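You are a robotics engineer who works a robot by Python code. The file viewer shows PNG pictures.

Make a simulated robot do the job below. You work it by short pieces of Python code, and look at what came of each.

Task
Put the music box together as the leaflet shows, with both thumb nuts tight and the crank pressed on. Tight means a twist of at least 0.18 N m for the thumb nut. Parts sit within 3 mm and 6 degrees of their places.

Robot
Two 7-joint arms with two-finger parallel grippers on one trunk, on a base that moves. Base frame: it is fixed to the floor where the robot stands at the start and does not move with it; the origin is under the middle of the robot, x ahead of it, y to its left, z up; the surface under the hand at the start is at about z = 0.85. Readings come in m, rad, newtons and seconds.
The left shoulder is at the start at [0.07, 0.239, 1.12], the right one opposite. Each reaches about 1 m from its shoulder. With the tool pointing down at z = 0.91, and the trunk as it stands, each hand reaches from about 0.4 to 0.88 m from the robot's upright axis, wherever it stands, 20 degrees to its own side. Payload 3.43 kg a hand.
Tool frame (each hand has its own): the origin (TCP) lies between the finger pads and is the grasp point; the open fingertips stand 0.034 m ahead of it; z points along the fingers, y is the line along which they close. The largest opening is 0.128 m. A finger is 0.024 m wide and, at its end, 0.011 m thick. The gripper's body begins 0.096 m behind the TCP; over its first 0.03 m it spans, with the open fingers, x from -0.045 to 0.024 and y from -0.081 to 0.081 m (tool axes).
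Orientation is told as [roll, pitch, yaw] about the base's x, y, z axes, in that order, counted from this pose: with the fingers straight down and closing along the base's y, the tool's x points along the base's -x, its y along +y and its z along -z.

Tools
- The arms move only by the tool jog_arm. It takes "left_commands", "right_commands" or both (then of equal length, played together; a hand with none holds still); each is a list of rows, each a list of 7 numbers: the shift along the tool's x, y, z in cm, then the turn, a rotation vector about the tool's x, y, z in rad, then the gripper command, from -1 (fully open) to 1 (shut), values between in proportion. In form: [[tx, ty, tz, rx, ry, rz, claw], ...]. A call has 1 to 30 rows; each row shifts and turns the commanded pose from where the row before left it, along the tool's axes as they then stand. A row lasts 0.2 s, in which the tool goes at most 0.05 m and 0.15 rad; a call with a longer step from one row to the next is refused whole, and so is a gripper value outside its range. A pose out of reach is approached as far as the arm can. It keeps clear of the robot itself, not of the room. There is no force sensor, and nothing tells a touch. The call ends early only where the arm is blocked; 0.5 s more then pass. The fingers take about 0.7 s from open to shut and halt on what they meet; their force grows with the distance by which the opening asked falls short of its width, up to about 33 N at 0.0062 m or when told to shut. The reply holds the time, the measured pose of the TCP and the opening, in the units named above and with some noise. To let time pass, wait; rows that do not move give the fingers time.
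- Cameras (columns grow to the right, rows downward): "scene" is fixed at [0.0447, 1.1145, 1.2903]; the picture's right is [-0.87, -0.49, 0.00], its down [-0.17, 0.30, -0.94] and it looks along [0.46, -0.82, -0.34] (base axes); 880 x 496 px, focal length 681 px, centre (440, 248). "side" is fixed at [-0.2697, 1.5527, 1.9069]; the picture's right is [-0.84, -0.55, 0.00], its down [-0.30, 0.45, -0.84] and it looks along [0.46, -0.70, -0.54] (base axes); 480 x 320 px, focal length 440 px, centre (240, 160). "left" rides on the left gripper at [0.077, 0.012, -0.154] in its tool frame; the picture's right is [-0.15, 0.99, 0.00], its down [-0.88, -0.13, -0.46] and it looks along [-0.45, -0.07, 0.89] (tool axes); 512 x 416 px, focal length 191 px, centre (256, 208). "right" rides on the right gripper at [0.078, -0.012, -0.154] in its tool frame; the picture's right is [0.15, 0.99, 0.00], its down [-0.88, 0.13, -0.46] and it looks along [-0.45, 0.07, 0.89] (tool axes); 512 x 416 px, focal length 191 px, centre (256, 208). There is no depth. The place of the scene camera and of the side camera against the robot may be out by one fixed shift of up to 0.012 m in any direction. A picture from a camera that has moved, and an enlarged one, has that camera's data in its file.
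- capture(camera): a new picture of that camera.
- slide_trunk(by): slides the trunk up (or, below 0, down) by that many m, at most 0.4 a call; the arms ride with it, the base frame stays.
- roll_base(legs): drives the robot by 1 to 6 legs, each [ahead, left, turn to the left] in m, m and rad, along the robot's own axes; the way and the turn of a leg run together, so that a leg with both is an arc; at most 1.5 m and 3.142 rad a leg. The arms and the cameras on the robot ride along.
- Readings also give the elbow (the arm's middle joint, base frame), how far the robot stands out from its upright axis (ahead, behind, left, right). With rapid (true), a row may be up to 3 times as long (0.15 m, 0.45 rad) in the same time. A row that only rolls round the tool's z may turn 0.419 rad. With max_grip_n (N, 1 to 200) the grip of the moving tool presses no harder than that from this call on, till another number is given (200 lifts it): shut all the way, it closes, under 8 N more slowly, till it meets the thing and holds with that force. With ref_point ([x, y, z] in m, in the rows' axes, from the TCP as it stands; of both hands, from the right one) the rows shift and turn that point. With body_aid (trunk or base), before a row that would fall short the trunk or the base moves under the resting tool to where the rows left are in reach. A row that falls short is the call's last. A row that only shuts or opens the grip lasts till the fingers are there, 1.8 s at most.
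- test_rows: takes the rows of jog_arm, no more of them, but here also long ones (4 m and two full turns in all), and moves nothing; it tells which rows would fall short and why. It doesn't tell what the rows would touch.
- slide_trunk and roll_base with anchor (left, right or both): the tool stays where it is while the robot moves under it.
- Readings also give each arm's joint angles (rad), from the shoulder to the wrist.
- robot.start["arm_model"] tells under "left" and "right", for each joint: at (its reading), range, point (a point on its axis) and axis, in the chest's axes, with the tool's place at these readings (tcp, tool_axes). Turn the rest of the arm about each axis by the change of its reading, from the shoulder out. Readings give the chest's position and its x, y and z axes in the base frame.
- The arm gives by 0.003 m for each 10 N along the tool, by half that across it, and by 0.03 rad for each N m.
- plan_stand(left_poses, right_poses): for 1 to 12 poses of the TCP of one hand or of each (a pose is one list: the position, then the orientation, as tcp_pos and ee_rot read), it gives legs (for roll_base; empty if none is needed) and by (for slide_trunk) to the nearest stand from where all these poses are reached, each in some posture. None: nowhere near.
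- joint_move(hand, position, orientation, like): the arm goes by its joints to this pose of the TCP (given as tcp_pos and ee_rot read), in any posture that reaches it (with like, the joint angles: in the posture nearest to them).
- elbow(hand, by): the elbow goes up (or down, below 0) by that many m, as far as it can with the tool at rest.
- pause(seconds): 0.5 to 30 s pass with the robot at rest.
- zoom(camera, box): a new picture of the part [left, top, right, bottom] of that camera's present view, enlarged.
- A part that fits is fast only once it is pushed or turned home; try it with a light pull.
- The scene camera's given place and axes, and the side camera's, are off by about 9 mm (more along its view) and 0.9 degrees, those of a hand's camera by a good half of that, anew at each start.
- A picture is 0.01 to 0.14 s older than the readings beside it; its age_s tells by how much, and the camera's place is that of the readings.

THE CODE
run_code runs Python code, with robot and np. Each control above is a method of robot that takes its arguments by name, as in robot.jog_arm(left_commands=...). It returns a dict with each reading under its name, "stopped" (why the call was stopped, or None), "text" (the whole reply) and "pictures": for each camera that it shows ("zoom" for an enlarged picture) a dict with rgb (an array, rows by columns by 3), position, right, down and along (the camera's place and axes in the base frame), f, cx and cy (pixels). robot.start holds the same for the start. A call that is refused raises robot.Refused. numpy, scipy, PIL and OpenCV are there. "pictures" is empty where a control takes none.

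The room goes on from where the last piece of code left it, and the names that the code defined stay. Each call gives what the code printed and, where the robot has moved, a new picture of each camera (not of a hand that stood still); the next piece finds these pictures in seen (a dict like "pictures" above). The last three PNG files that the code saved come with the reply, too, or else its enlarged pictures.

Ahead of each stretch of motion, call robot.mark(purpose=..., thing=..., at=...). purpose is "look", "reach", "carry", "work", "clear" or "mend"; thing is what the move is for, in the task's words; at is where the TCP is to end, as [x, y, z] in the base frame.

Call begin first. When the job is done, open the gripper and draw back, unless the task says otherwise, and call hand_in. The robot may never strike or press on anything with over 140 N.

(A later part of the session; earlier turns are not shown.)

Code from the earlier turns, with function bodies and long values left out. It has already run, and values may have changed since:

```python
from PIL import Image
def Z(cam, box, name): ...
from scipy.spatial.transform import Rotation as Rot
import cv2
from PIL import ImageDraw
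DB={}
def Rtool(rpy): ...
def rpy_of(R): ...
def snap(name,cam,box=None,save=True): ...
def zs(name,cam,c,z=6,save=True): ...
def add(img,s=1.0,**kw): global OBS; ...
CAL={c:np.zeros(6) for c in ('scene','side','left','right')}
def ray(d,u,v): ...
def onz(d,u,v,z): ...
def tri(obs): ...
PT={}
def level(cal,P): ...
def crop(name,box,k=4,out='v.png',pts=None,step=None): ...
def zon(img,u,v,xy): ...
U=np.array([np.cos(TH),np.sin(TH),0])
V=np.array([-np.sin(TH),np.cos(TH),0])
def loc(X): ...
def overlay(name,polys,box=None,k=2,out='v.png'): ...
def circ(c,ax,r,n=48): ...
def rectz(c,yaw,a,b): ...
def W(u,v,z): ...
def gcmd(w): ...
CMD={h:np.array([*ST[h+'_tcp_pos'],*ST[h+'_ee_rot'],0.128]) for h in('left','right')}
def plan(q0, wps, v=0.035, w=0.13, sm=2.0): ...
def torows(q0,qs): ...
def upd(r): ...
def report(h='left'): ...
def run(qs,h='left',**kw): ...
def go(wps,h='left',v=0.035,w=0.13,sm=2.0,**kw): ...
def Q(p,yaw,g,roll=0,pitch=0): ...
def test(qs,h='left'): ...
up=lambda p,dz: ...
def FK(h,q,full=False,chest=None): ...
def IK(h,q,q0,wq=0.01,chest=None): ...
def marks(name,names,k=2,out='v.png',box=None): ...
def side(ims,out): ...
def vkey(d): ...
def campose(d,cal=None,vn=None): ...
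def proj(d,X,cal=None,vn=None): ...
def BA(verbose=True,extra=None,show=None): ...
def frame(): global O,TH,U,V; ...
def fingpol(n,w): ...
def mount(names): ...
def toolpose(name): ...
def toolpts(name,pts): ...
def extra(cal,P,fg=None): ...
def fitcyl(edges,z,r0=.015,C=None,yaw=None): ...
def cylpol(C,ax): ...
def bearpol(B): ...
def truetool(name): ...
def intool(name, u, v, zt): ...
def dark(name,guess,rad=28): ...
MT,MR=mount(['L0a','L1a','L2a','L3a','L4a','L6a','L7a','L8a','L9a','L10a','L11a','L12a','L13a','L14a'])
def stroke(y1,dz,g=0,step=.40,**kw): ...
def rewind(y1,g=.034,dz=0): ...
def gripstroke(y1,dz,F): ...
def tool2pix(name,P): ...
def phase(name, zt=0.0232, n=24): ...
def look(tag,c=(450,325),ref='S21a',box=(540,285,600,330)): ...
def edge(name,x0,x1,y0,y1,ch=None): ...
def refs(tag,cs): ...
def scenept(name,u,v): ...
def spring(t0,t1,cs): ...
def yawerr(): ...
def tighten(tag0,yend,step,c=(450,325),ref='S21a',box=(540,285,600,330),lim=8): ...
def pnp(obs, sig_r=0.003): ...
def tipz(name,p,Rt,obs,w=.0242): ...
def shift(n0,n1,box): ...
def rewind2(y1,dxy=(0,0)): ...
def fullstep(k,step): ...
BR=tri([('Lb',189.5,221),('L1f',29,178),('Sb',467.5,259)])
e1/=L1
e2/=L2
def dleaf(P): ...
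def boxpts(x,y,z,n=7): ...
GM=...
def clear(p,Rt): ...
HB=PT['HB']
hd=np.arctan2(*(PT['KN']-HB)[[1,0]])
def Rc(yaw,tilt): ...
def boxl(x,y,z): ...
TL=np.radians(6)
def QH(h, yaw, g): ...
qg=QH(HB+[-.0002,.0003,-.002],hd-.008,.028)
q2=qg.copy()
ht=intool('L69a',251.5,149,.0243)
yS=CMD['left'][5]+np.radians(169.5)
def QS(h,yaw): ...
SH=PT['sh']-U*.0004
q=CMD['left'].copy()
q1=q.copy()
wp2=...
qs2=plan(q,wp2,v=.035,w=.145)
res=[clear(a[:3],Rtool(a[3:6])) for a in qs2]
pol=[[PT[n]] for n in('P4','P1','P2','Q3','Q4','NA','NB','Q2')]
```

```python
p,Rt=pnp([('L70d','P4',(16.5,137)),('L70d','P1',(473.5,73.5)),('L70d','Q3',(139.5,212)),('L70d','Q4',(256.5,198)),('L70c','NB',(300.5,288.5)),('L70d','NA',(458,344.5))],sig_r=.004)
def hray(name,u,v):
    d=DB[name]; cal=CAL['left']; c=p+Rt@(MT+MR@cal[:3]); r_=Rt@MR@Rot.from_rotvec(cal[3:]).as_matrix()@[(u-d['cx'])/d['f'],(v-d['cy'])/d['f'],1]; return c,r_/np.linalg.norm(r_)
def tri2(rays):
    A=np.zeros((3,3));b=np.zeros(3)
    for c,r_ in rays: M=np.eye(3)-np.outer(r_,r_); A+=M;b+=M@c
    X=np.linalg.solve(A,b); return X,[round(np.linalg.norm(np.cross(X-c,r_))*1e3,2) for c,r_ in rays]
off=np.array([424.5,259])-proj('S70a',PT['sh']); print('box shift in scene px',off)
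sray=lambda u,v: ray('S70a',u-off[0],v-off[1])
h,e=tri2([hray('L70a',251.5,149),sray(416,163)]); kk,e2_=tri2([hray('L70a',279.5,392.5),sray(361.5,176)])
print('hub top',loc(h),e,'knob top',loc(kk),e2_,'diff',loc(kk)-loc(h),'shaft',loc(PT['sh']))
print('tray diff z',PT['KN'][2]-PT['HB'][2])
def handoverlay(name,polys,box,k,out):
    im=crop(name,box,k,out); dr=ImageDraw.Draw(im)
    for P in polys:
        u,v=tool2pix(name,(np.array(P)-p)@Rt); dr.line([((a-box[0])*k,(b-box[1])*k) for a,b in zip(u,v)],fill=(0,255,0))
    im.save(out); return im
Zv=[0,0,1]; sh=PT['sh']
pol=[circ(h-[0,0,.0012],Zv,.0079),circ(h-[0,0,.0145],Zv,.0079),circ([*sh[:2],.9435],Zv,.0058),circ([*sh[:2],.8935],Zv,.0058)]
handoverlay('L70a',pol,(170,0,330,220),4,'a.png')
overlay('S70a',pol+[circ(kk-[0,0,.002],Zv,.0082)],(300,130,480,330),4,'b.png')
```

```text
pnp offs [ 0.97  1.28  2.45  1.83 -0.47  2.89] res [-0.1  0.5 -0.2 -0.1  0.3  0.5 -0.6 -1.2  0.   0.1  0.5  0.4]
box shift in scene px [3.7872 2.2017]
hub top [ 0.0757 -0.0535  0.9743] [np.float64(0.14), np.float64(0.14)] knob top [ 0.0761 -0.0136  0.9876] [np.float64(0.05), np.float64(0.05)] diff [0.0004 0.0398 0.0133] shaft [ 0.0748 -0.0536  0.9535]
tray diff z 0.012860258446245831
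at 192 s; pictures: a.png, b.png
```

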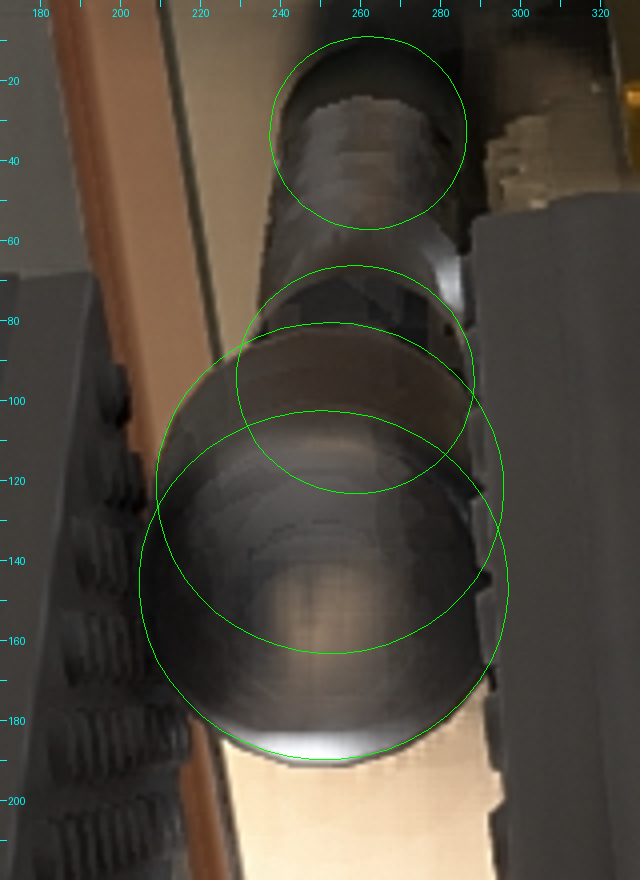

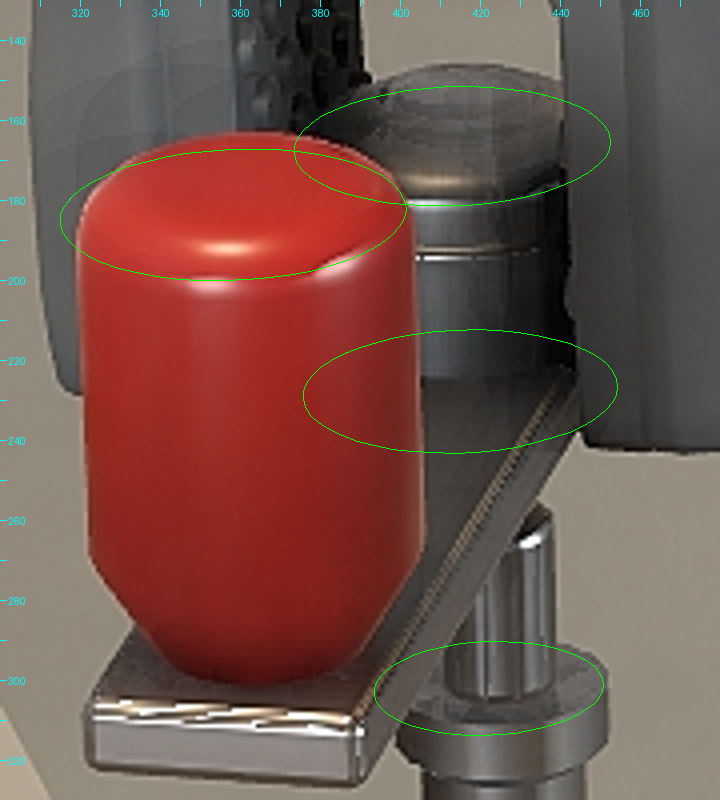

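```python
q=CMD['left'].copy(); q1=q.copy(); q1[:3]+=-U*.0010-V*.00035; q1[2]-=.003; q2=q1.copy(); q2[2]=q[2]-.0105
r=go([(q1,.003),(q2,.003)],sm=1)
zs('L71a','left',(257,212),save=False); zs('S71a','scene',(398,290),save=False)
print('knob moved in scene',shift('S70a','S71a',(315,160,410,330)) , 'in hand',shift('L70a','L71a',(205,100,300,410)))
side([crop('S70a',(300,130,540,400),3,'c.png'),crop('S71a',(300,130,540,400),3,'c.png')],'c.png'); crop('L71a',(170,0,330,416),2,'a.png')
```

```text
left t 193.7 meas [0.483  0.4802 0.9859 0.006  0.104  1.899 ] err mm [0.4 0.1 2.7] mrad [ 6.  -0.7 -2.1] w 0.0151 j [1.78, 1.377, -1.504, 1.941, 1.775, -1.728, 2.492] stop None
knob moved in scene [ 6.15 30.    0.14] in hand [ 0.02 -0.01  0.92]
at 194 s; pictures: scene, left, side, c.png, a.png
```

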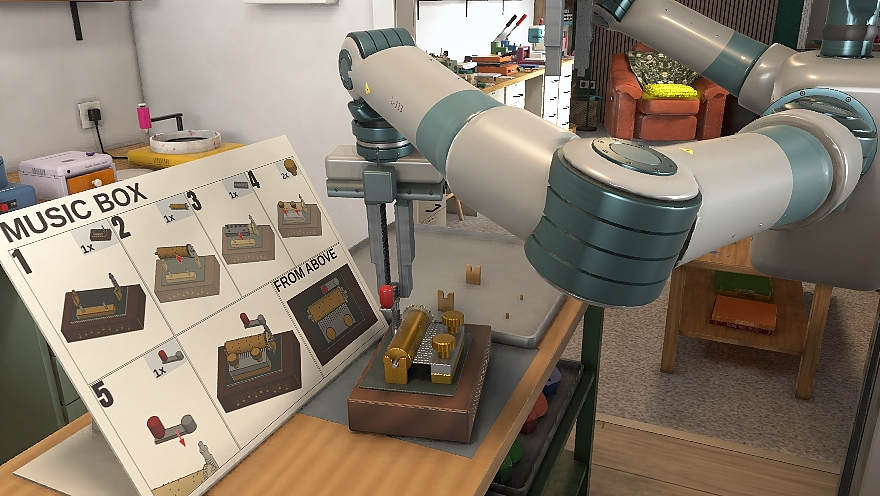

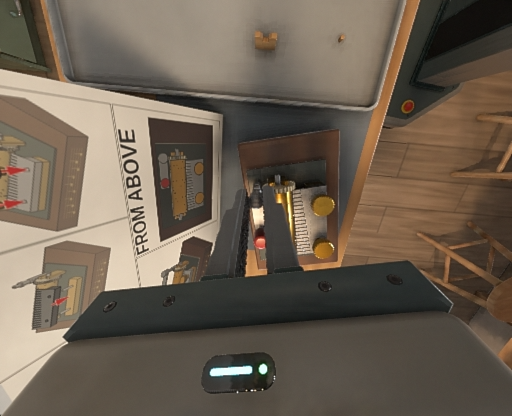

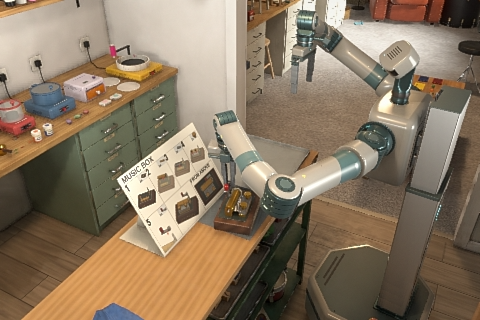

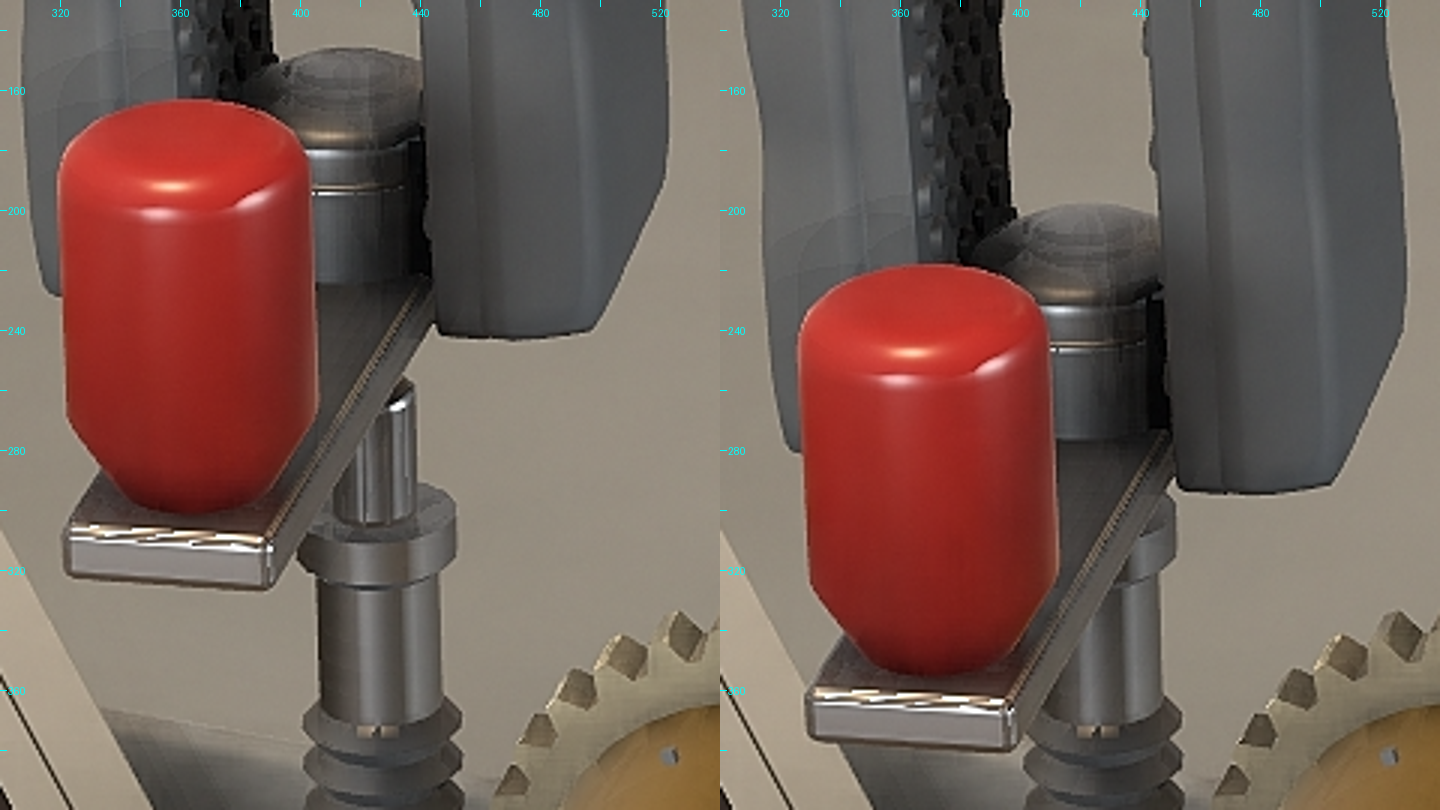

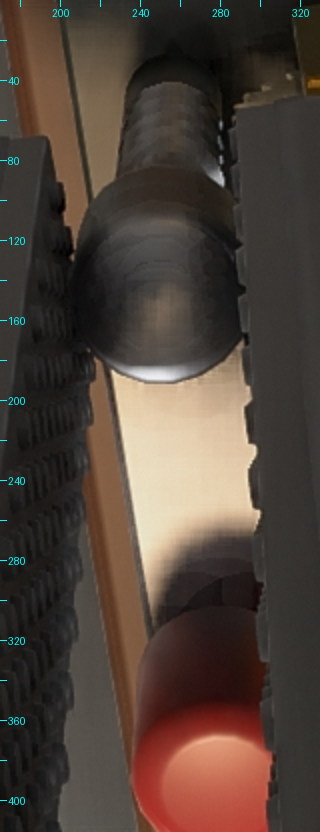

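```python
q=CMD['left'].copy(); q[2]-=.0095
robot.mark(purpose='work',thing='crank',at=[float(q[0]),float(q[1]),float(q[2]+.008)])
r=go([(q,.003)],sm=1)
zs('L72a','left',(257,212),save=False); zs('S72a','scene',(398,290),save=False)
print('hub moved in scene',shift('S71a','S72a',(412,192,446,280)),'knob',shift('S71a','S72a',(322,214,408,385)), 'in hand',shift('L70a','L72a',(205,100,300,410)),'box',shift('S71a','S72a',(490,325,620,400)))
side([crop('S71a',(300,150,540,420),3,'c.png'),crop('S72a',(300,150,540,420),3,'c.png')],'c.png')
```

```text
left t 195.0 meas [ 0.4815  0.4797  0.9814 -0.002   0.105   1.899 ] err mm [-1.1 -0.4  7.7] mrad [-2.   0.3 -2.1] w 0.0151 j [1.768, 1.381, -1.504, 1.946, 1.765, -1.714, 2.492] stop None
hub moved in scene [ 1.31 21.02  0.88] knob [ 1.57 20.    0.89] in hand [-0.09  0.17  0.91] box [-0.02 -0.01  0.98]
at 195 s; pictures: scene, left, side, c.png
```

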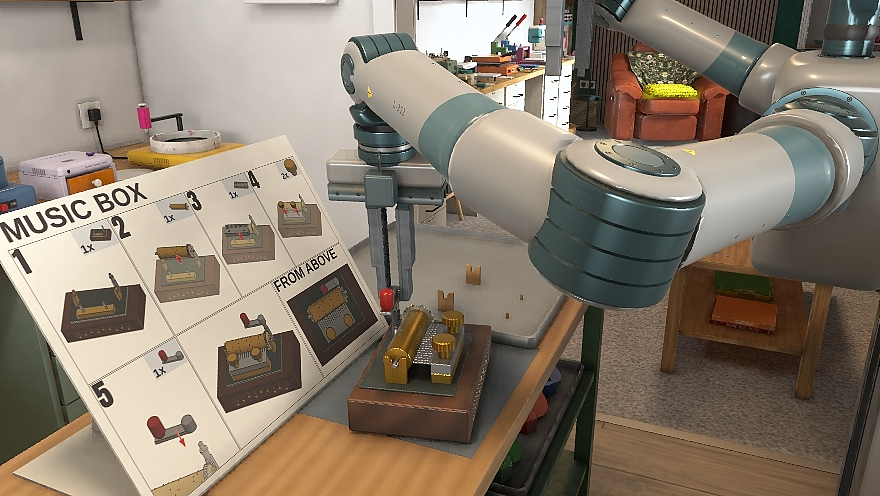

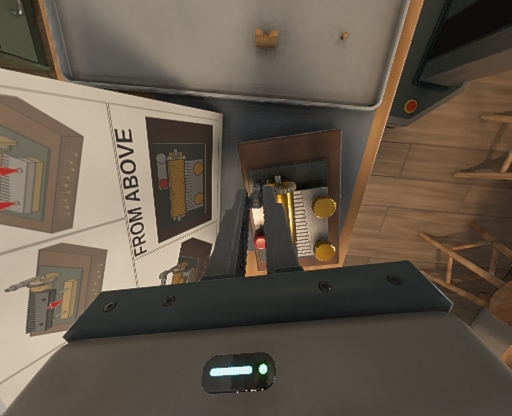

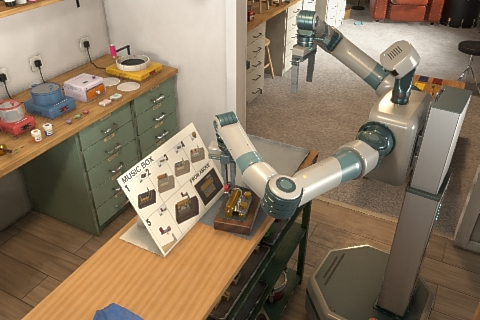

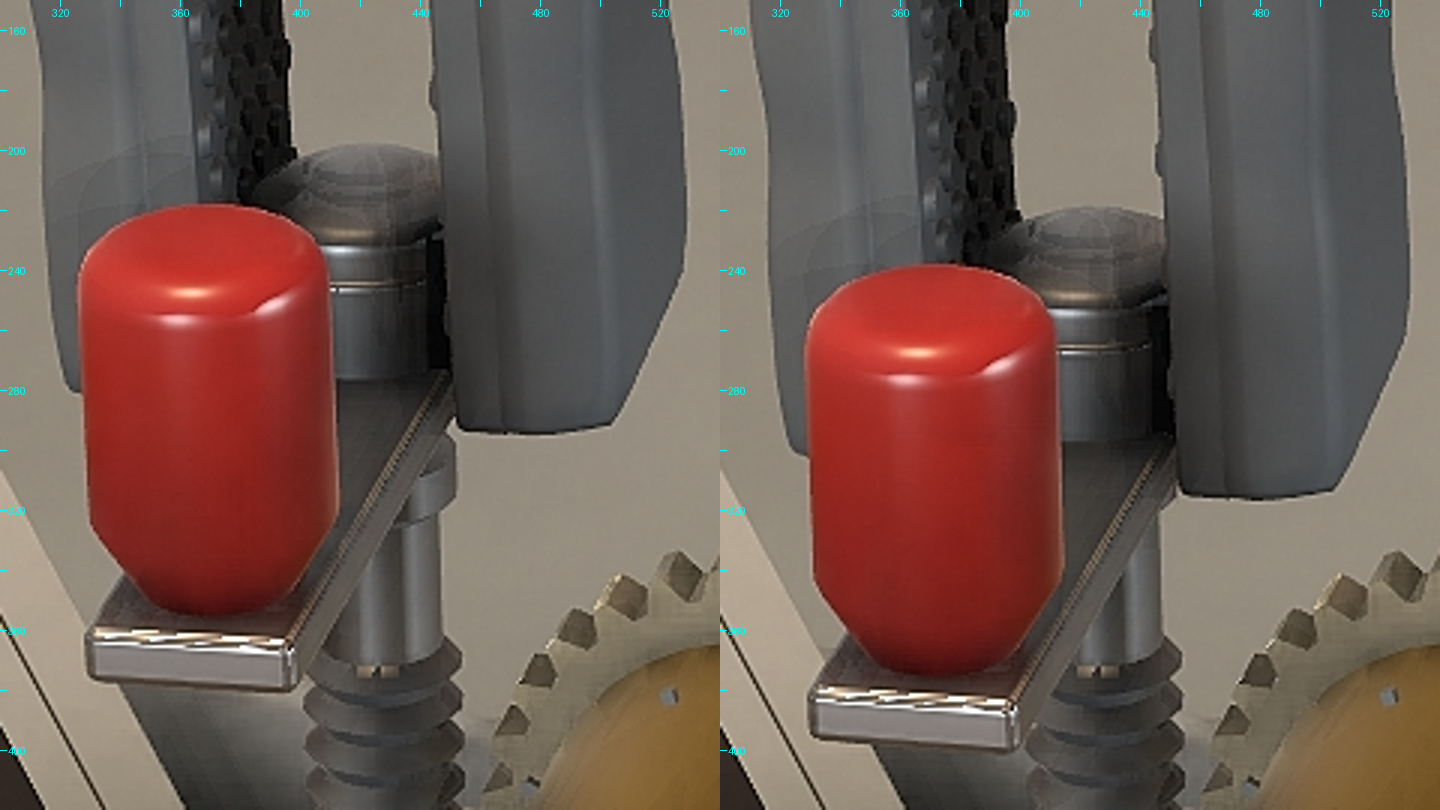

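```python
q=CMD['left'].copy(); q[2]-=.004
r=go([(q,.002)],sm=1)
zs('L73a','left',(257,212),save=False); zs('S73a','scene',(398,290),save=False)
print('hub moved in scene',shift('S72a','S73a',(412,213,446,300)),'knob',shift('S72a','S73a',(322,234,408,405)), 'in hand',shift('L70a','L73a',(205,100,300,410)),'box',shift('S71a','S73a',(490,325,620,400)))
side([crop('S72a',(300,150,540,420),3,'c.png'),crop('S73a',(300,150,540,420),3,'c.png')],'c.png')
```

```text
left t 195.9 meas [ 0.4814  0.4796  0.9812 -0.003   0.106   1.901 ] err mm [-1.2 -0.5 11.5] mrad [-3.   1.3 -0.1] w 0.0152 j [1.766, 1.382, -1.504, 1.946, 1.763, -1.71, 2.492] stop None
hub moved in scene [ 0.11 -0.01  0.86] knob [ 0.   -0.05  0.99] in hand [-0.01  0.74  0.88] box [ 0.   -0.02  0.98]
at 196 s; pictures: scene, side, c.png
```

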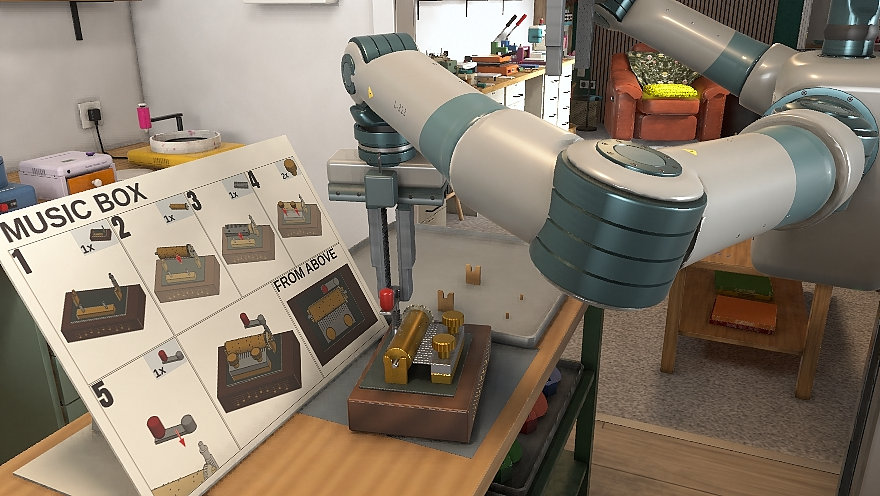

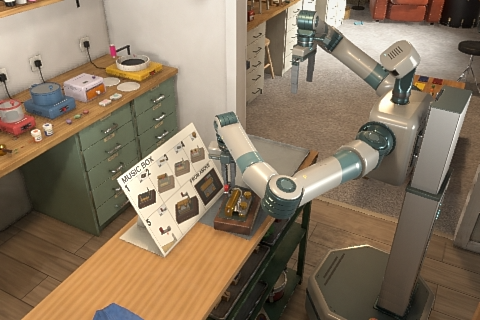

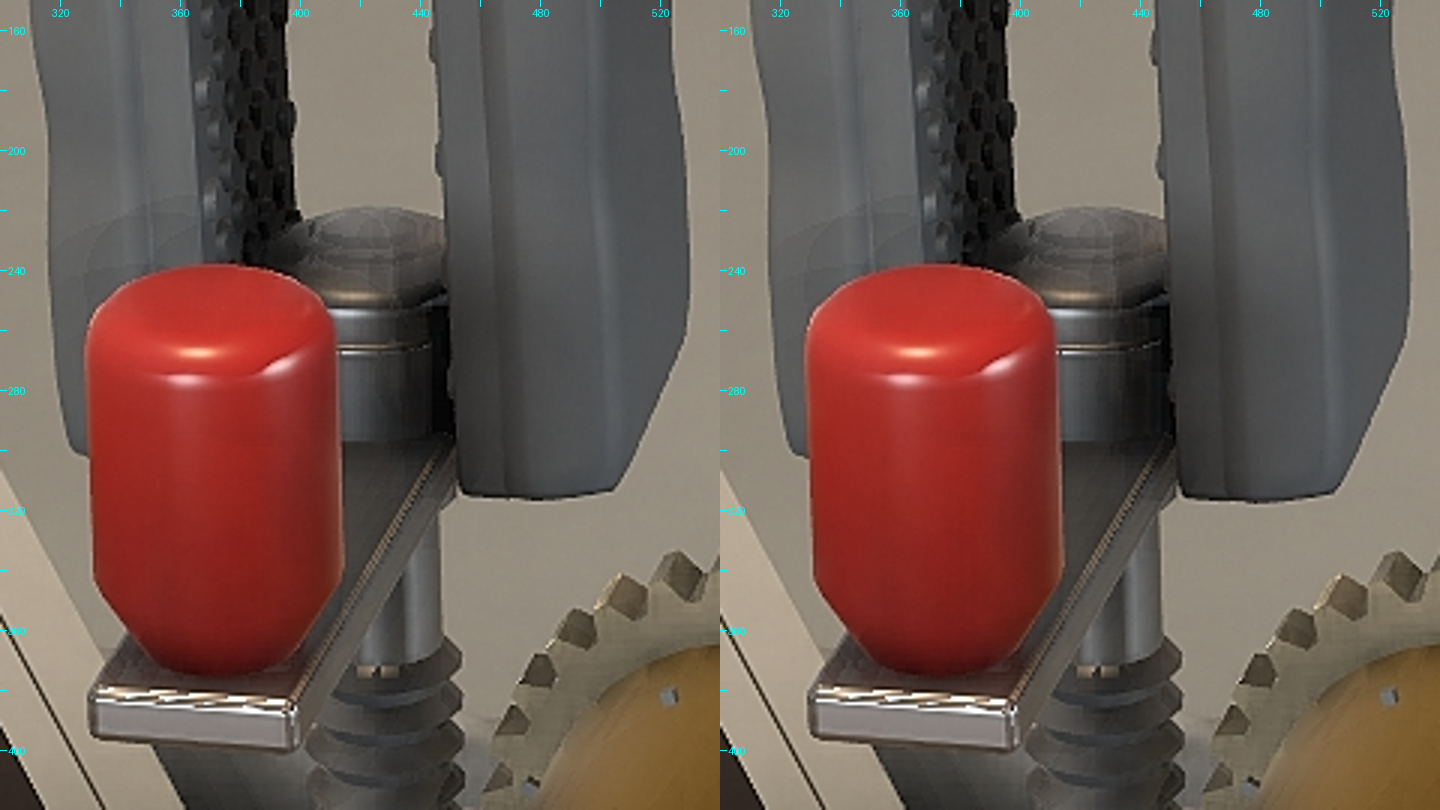

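```python
q=CMD['left'].copy(); q[2]+=.0102
r=go([(q,.004)],sm=1)
zs('L74a','left',(257,212),save=False); zs('S74a','scene',(398,290),save=False)
print('hub moved in scene',shift('S73a','S74a',(412,213,446,300)),'knob',shift('S73a','S74a',(322,234,408,405)), 'in hand',shift('L70a','L74a',(205,100,300,410)),'box',shift('S71a','S74a',(490,325,620,400)))
side([crop('S73a',(300,150,540,420),3,'c.png'),crop('S74a',(300,150,540,420),3,'c.png')],'c.png')
```

```text
left t 197.0 meas [ 0.4832  0.4812  0.9805 -0.001   0.106   1.901 ] err mm [0.6 1.1 0.6] mrad [-1.   1.3 -0.1] w 0.0151 j [1.766, 1.382, -1.499, 1.95, 1.766, -1.716, 2.496] stop None
hub moved in scene [-0.44 -0.06  0.81] knob [-0.02 -0.04  0.99] in hand [-0.06  1.53  0.85] box [-0.   -0.02  0.98]
at 197 s; pictures: scene, side, c.png
```

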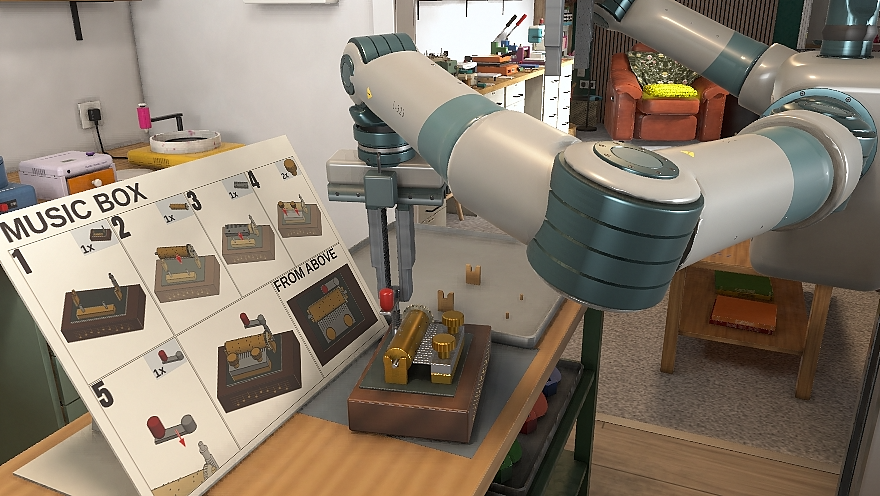

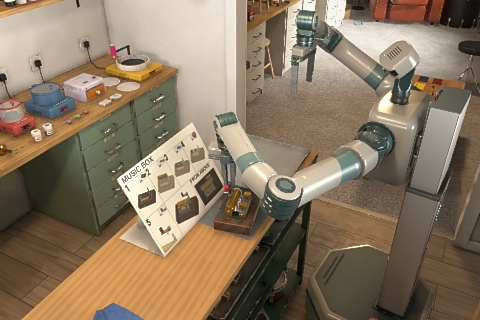

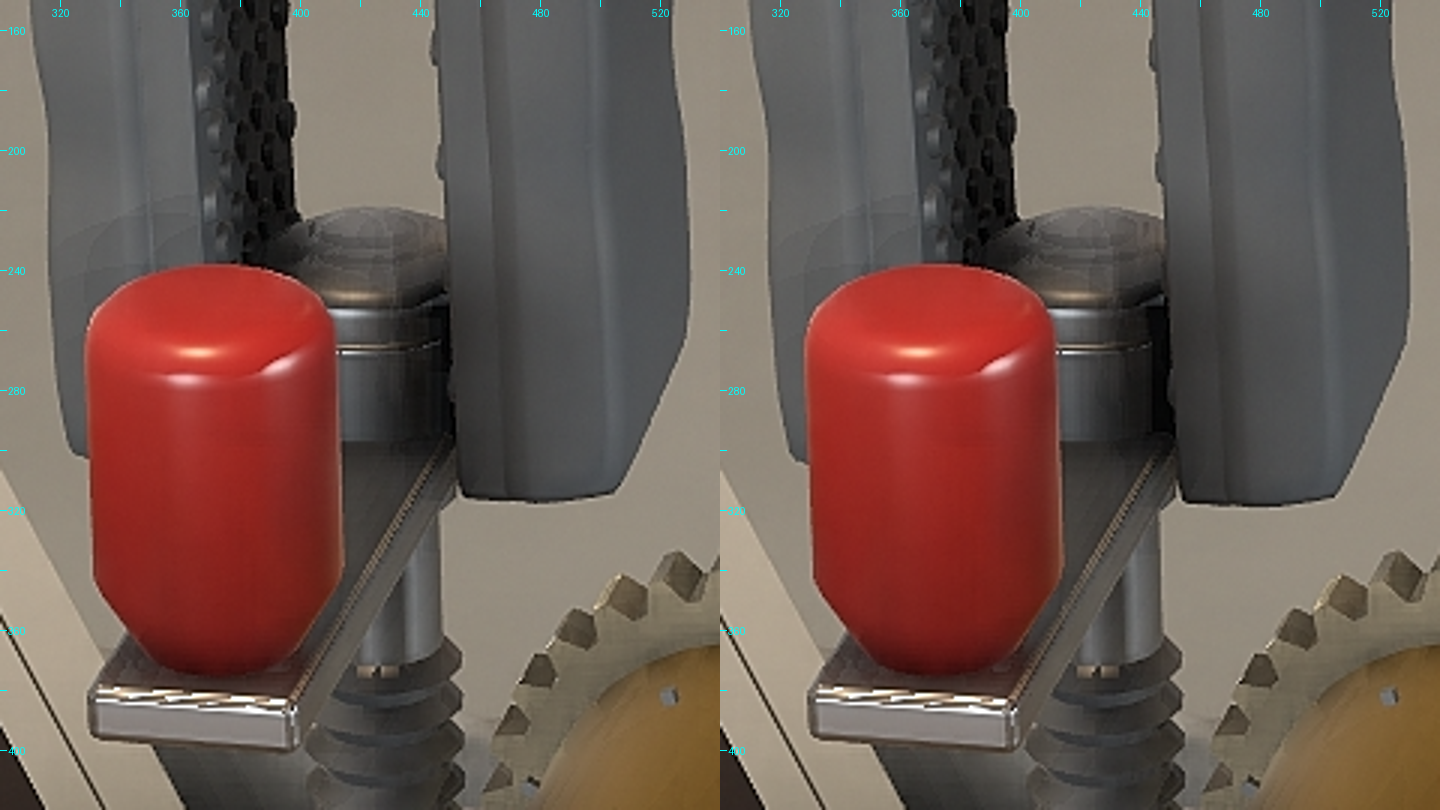

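```python
q=CMD['left'].copy(); q1=q.copy(); q1[2]-=.0015; q2=q1.copy(); q2[6]=.036; q3=q2.copy(); q3[2]=1.025
qe=Q([.45,.41,1.065],q[5]-.15,.128,pitch=0)
qs=np.vstack([[q1,q2],plan(q2,[(q3,.02),qe],v=.03)])
res=[clear(a[:3],Rtool(a[3:6])) for a in qs]; print({k:min(r_[k] for r_ in res) for k in GM})
t=robot.test_rows(left_commands=torows(q,qs)); print(t['text'])
if 'every row' in t['text']:
    robot.mark(purpose='clear',thing='crank',at=[.45,.41,1.065])
    r=run(qs)
    zs('S75a','scene',(420,338),4.5); zs('L75a','left',(245,215),4); zs('D75a','side',(236,200))
```

```text
{'fing': 56, 'body': 97, 'back': 144, 'cam': 165, 'wrist': 162, 'crank': 77}
every row is in reach
left t 200.2 meas [0.4512 0.4096 1.0689 0.     0.004  1.751 ] err mm [ 1.2 -0.4  3.9] mrad [ 0.   4.  -0.1] w 0.1281 j [1.981, 1.236, -1.489, 2.065, 1.925, -1.909, 2.648] stop None
at 200 s; pictures: scene, left, side, S75a.png, L75a.png, D75a.png
```

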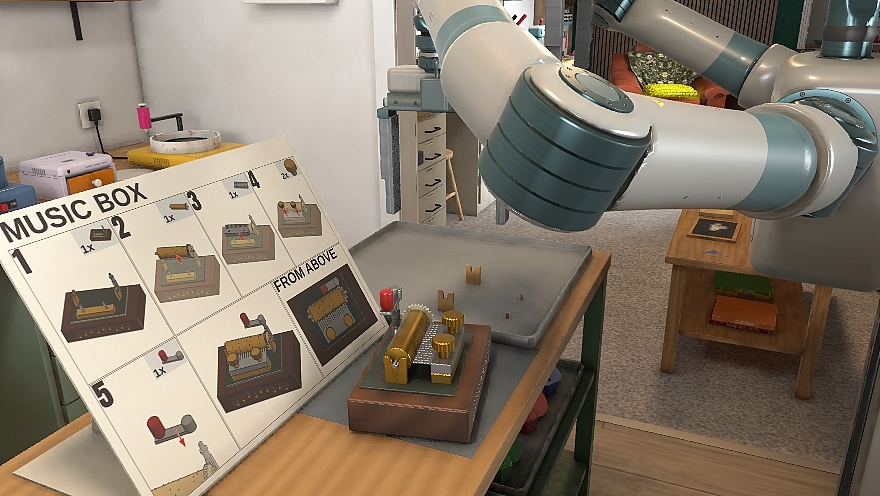

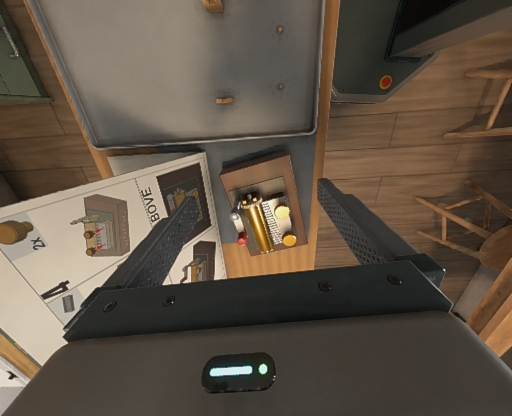

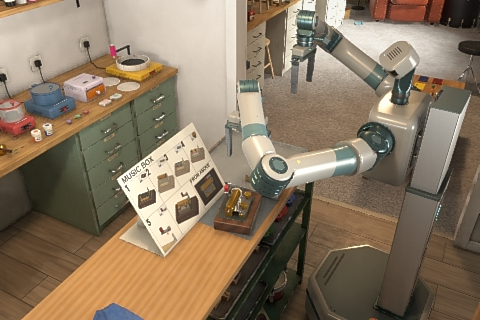

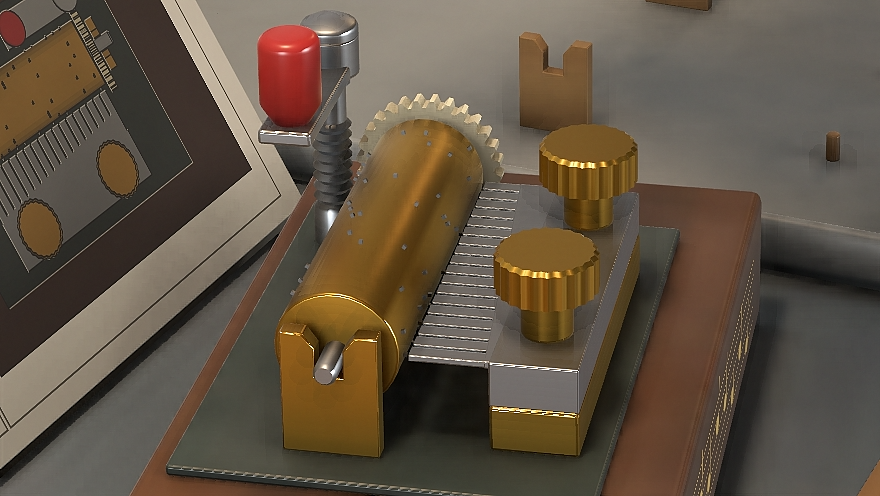

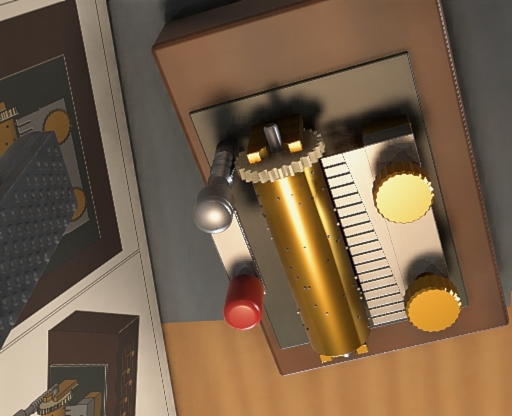

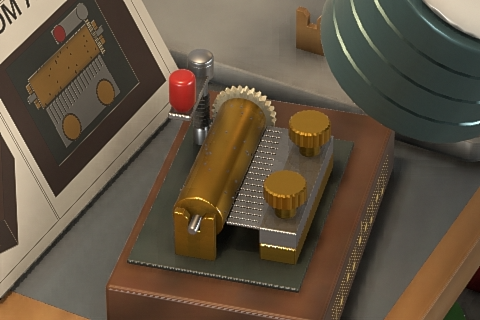

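```python
zs('S76a','scene',(398,290),save=False); print('crank since release',shift('S74a','S76a',(322,234,408,405)))
h=tri([('L75a',213,214),('S75a',332,22)]); kk=tri([('L75a',242.5,311),('S75a',288,35)]); d=loc(kk)-loc(h); print('crank heading off V, deg',np.degrees(np.arctan2(d[0],d[1])),d)
print('near axle end',loc(zon('S75a',324,374,W(.0482,.062,0))),'far axle end',loc(onz('L75a',269,126,.9176)))
zs('St2','scene',(286,140),save=False); print('leaflet corner',shift('St','St2',(400,195,480,260)))
snap('S77','scene',save=False); print('tray corner',shift('S0','S77',(505,325,555,355)))
# straighten the leaflet's view from above
zs('Sf','scene',(327,315),4.5,save=False); aa,bb=np.meshgrid(np.linspace(.15,0,750),np.linspace(.135,0,675)); P=BR+aa[...,None]*e1+bb[...,None]*e2
uv=proj('Sf',P.reshape(-1,3)).reshape(675,750,2).astype(np.float32); Image.fromarray(cv2.remap(DB['Sf']['rgb'],uv[...,0],uv[...,1],cv2.INTER_LINEAR)).save('a.png')
crop('S76a',(300,190,640,480),3,'b.png')
```

```text
crank since release [-0.01  0.1   0.86]
crank heading off V, deg 1.089040711208704 [0.0008 0.0398 0.0129]
near axle end [0.0479 0.0619 0.9185] far axle end [ 0.047  -0.0687  0.9176]
leaflet corner [2.12 0.9  0.67]
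tray corner [0.23 0.18 0.87]
at 200 s; pictures: a.png, b.png
```

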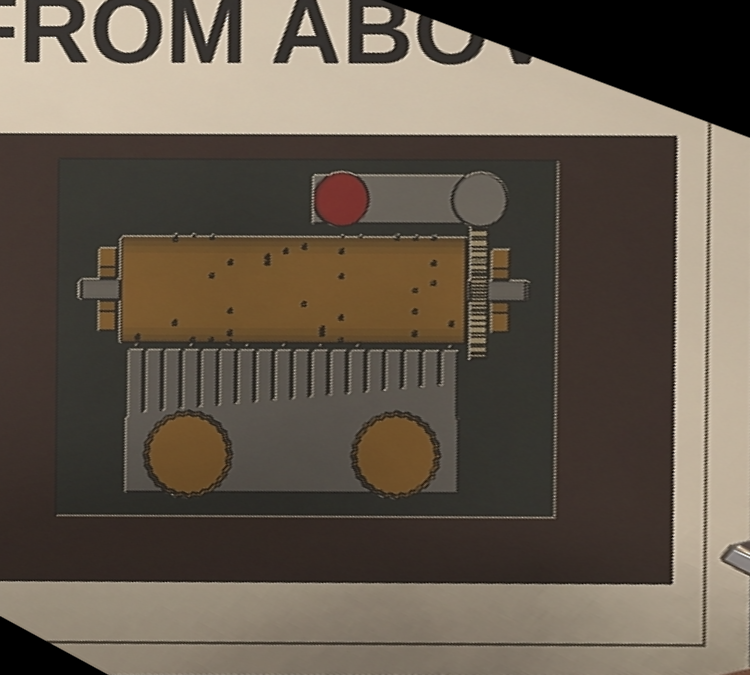

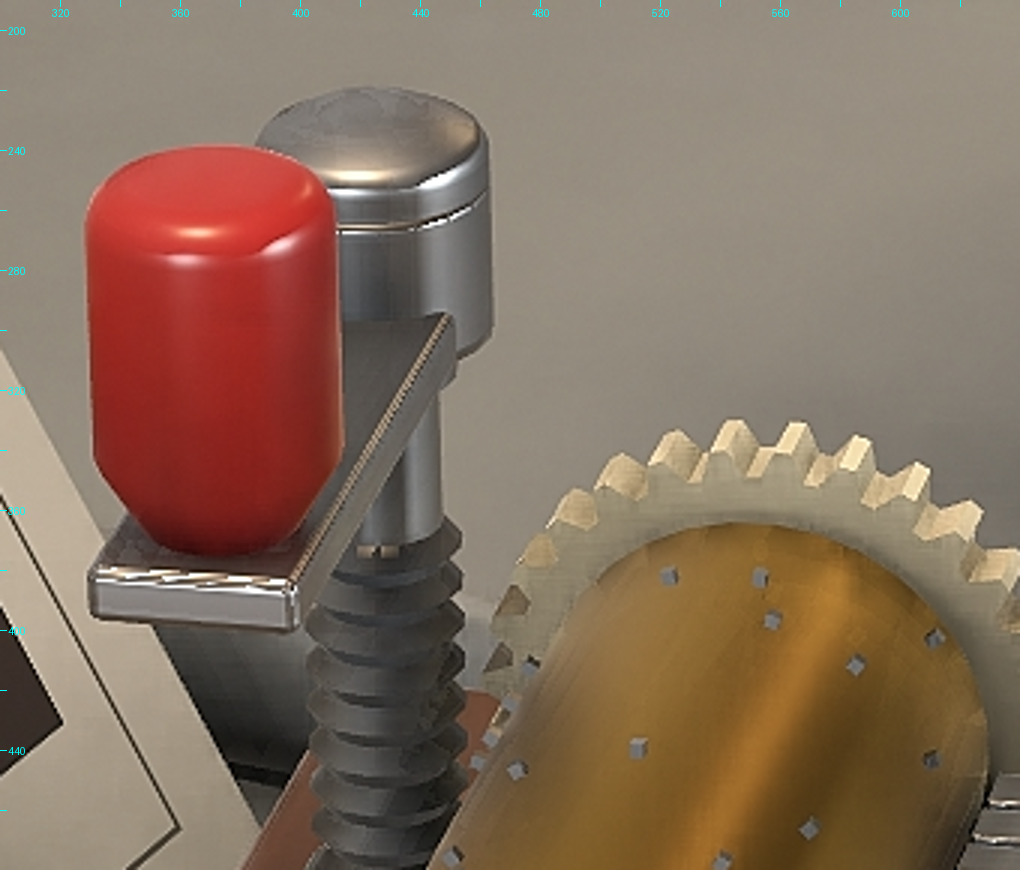

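```python
side([crop('St',(400,190,480,260),7,'c.png'),crop('St2',(400,190,480,260),7,'c.png')],'c.png')
print('leaflet print, start to now',shift('S0','S77',(30,235,130,300)),shift('S0','S77',(150,170,260,230)))
```

```text
leaflet print, start to now [0.   0.01 1.  ] [-0. -0.  1.]
at 200 s; pictures: c.png
```

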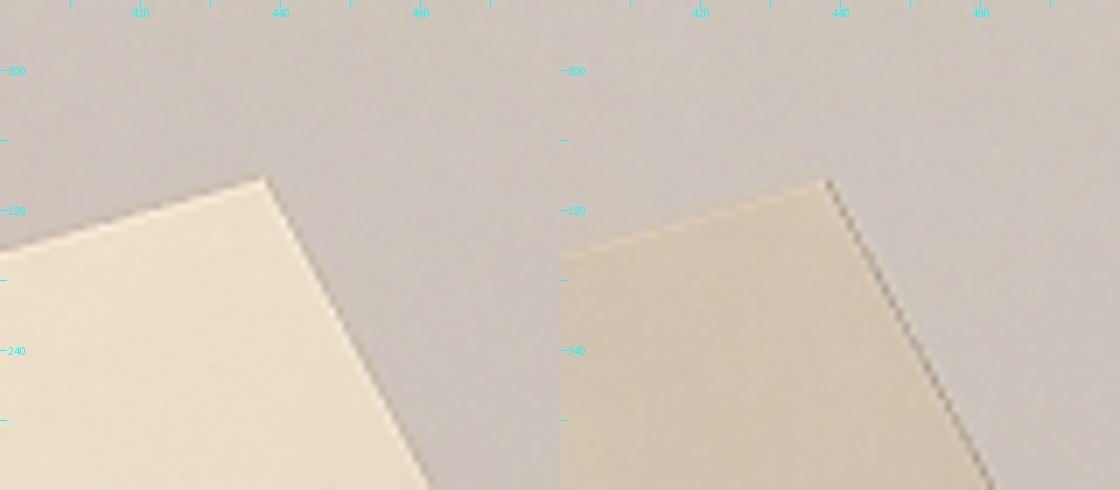

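Request:
hand_in()

```text
Handed in.
```

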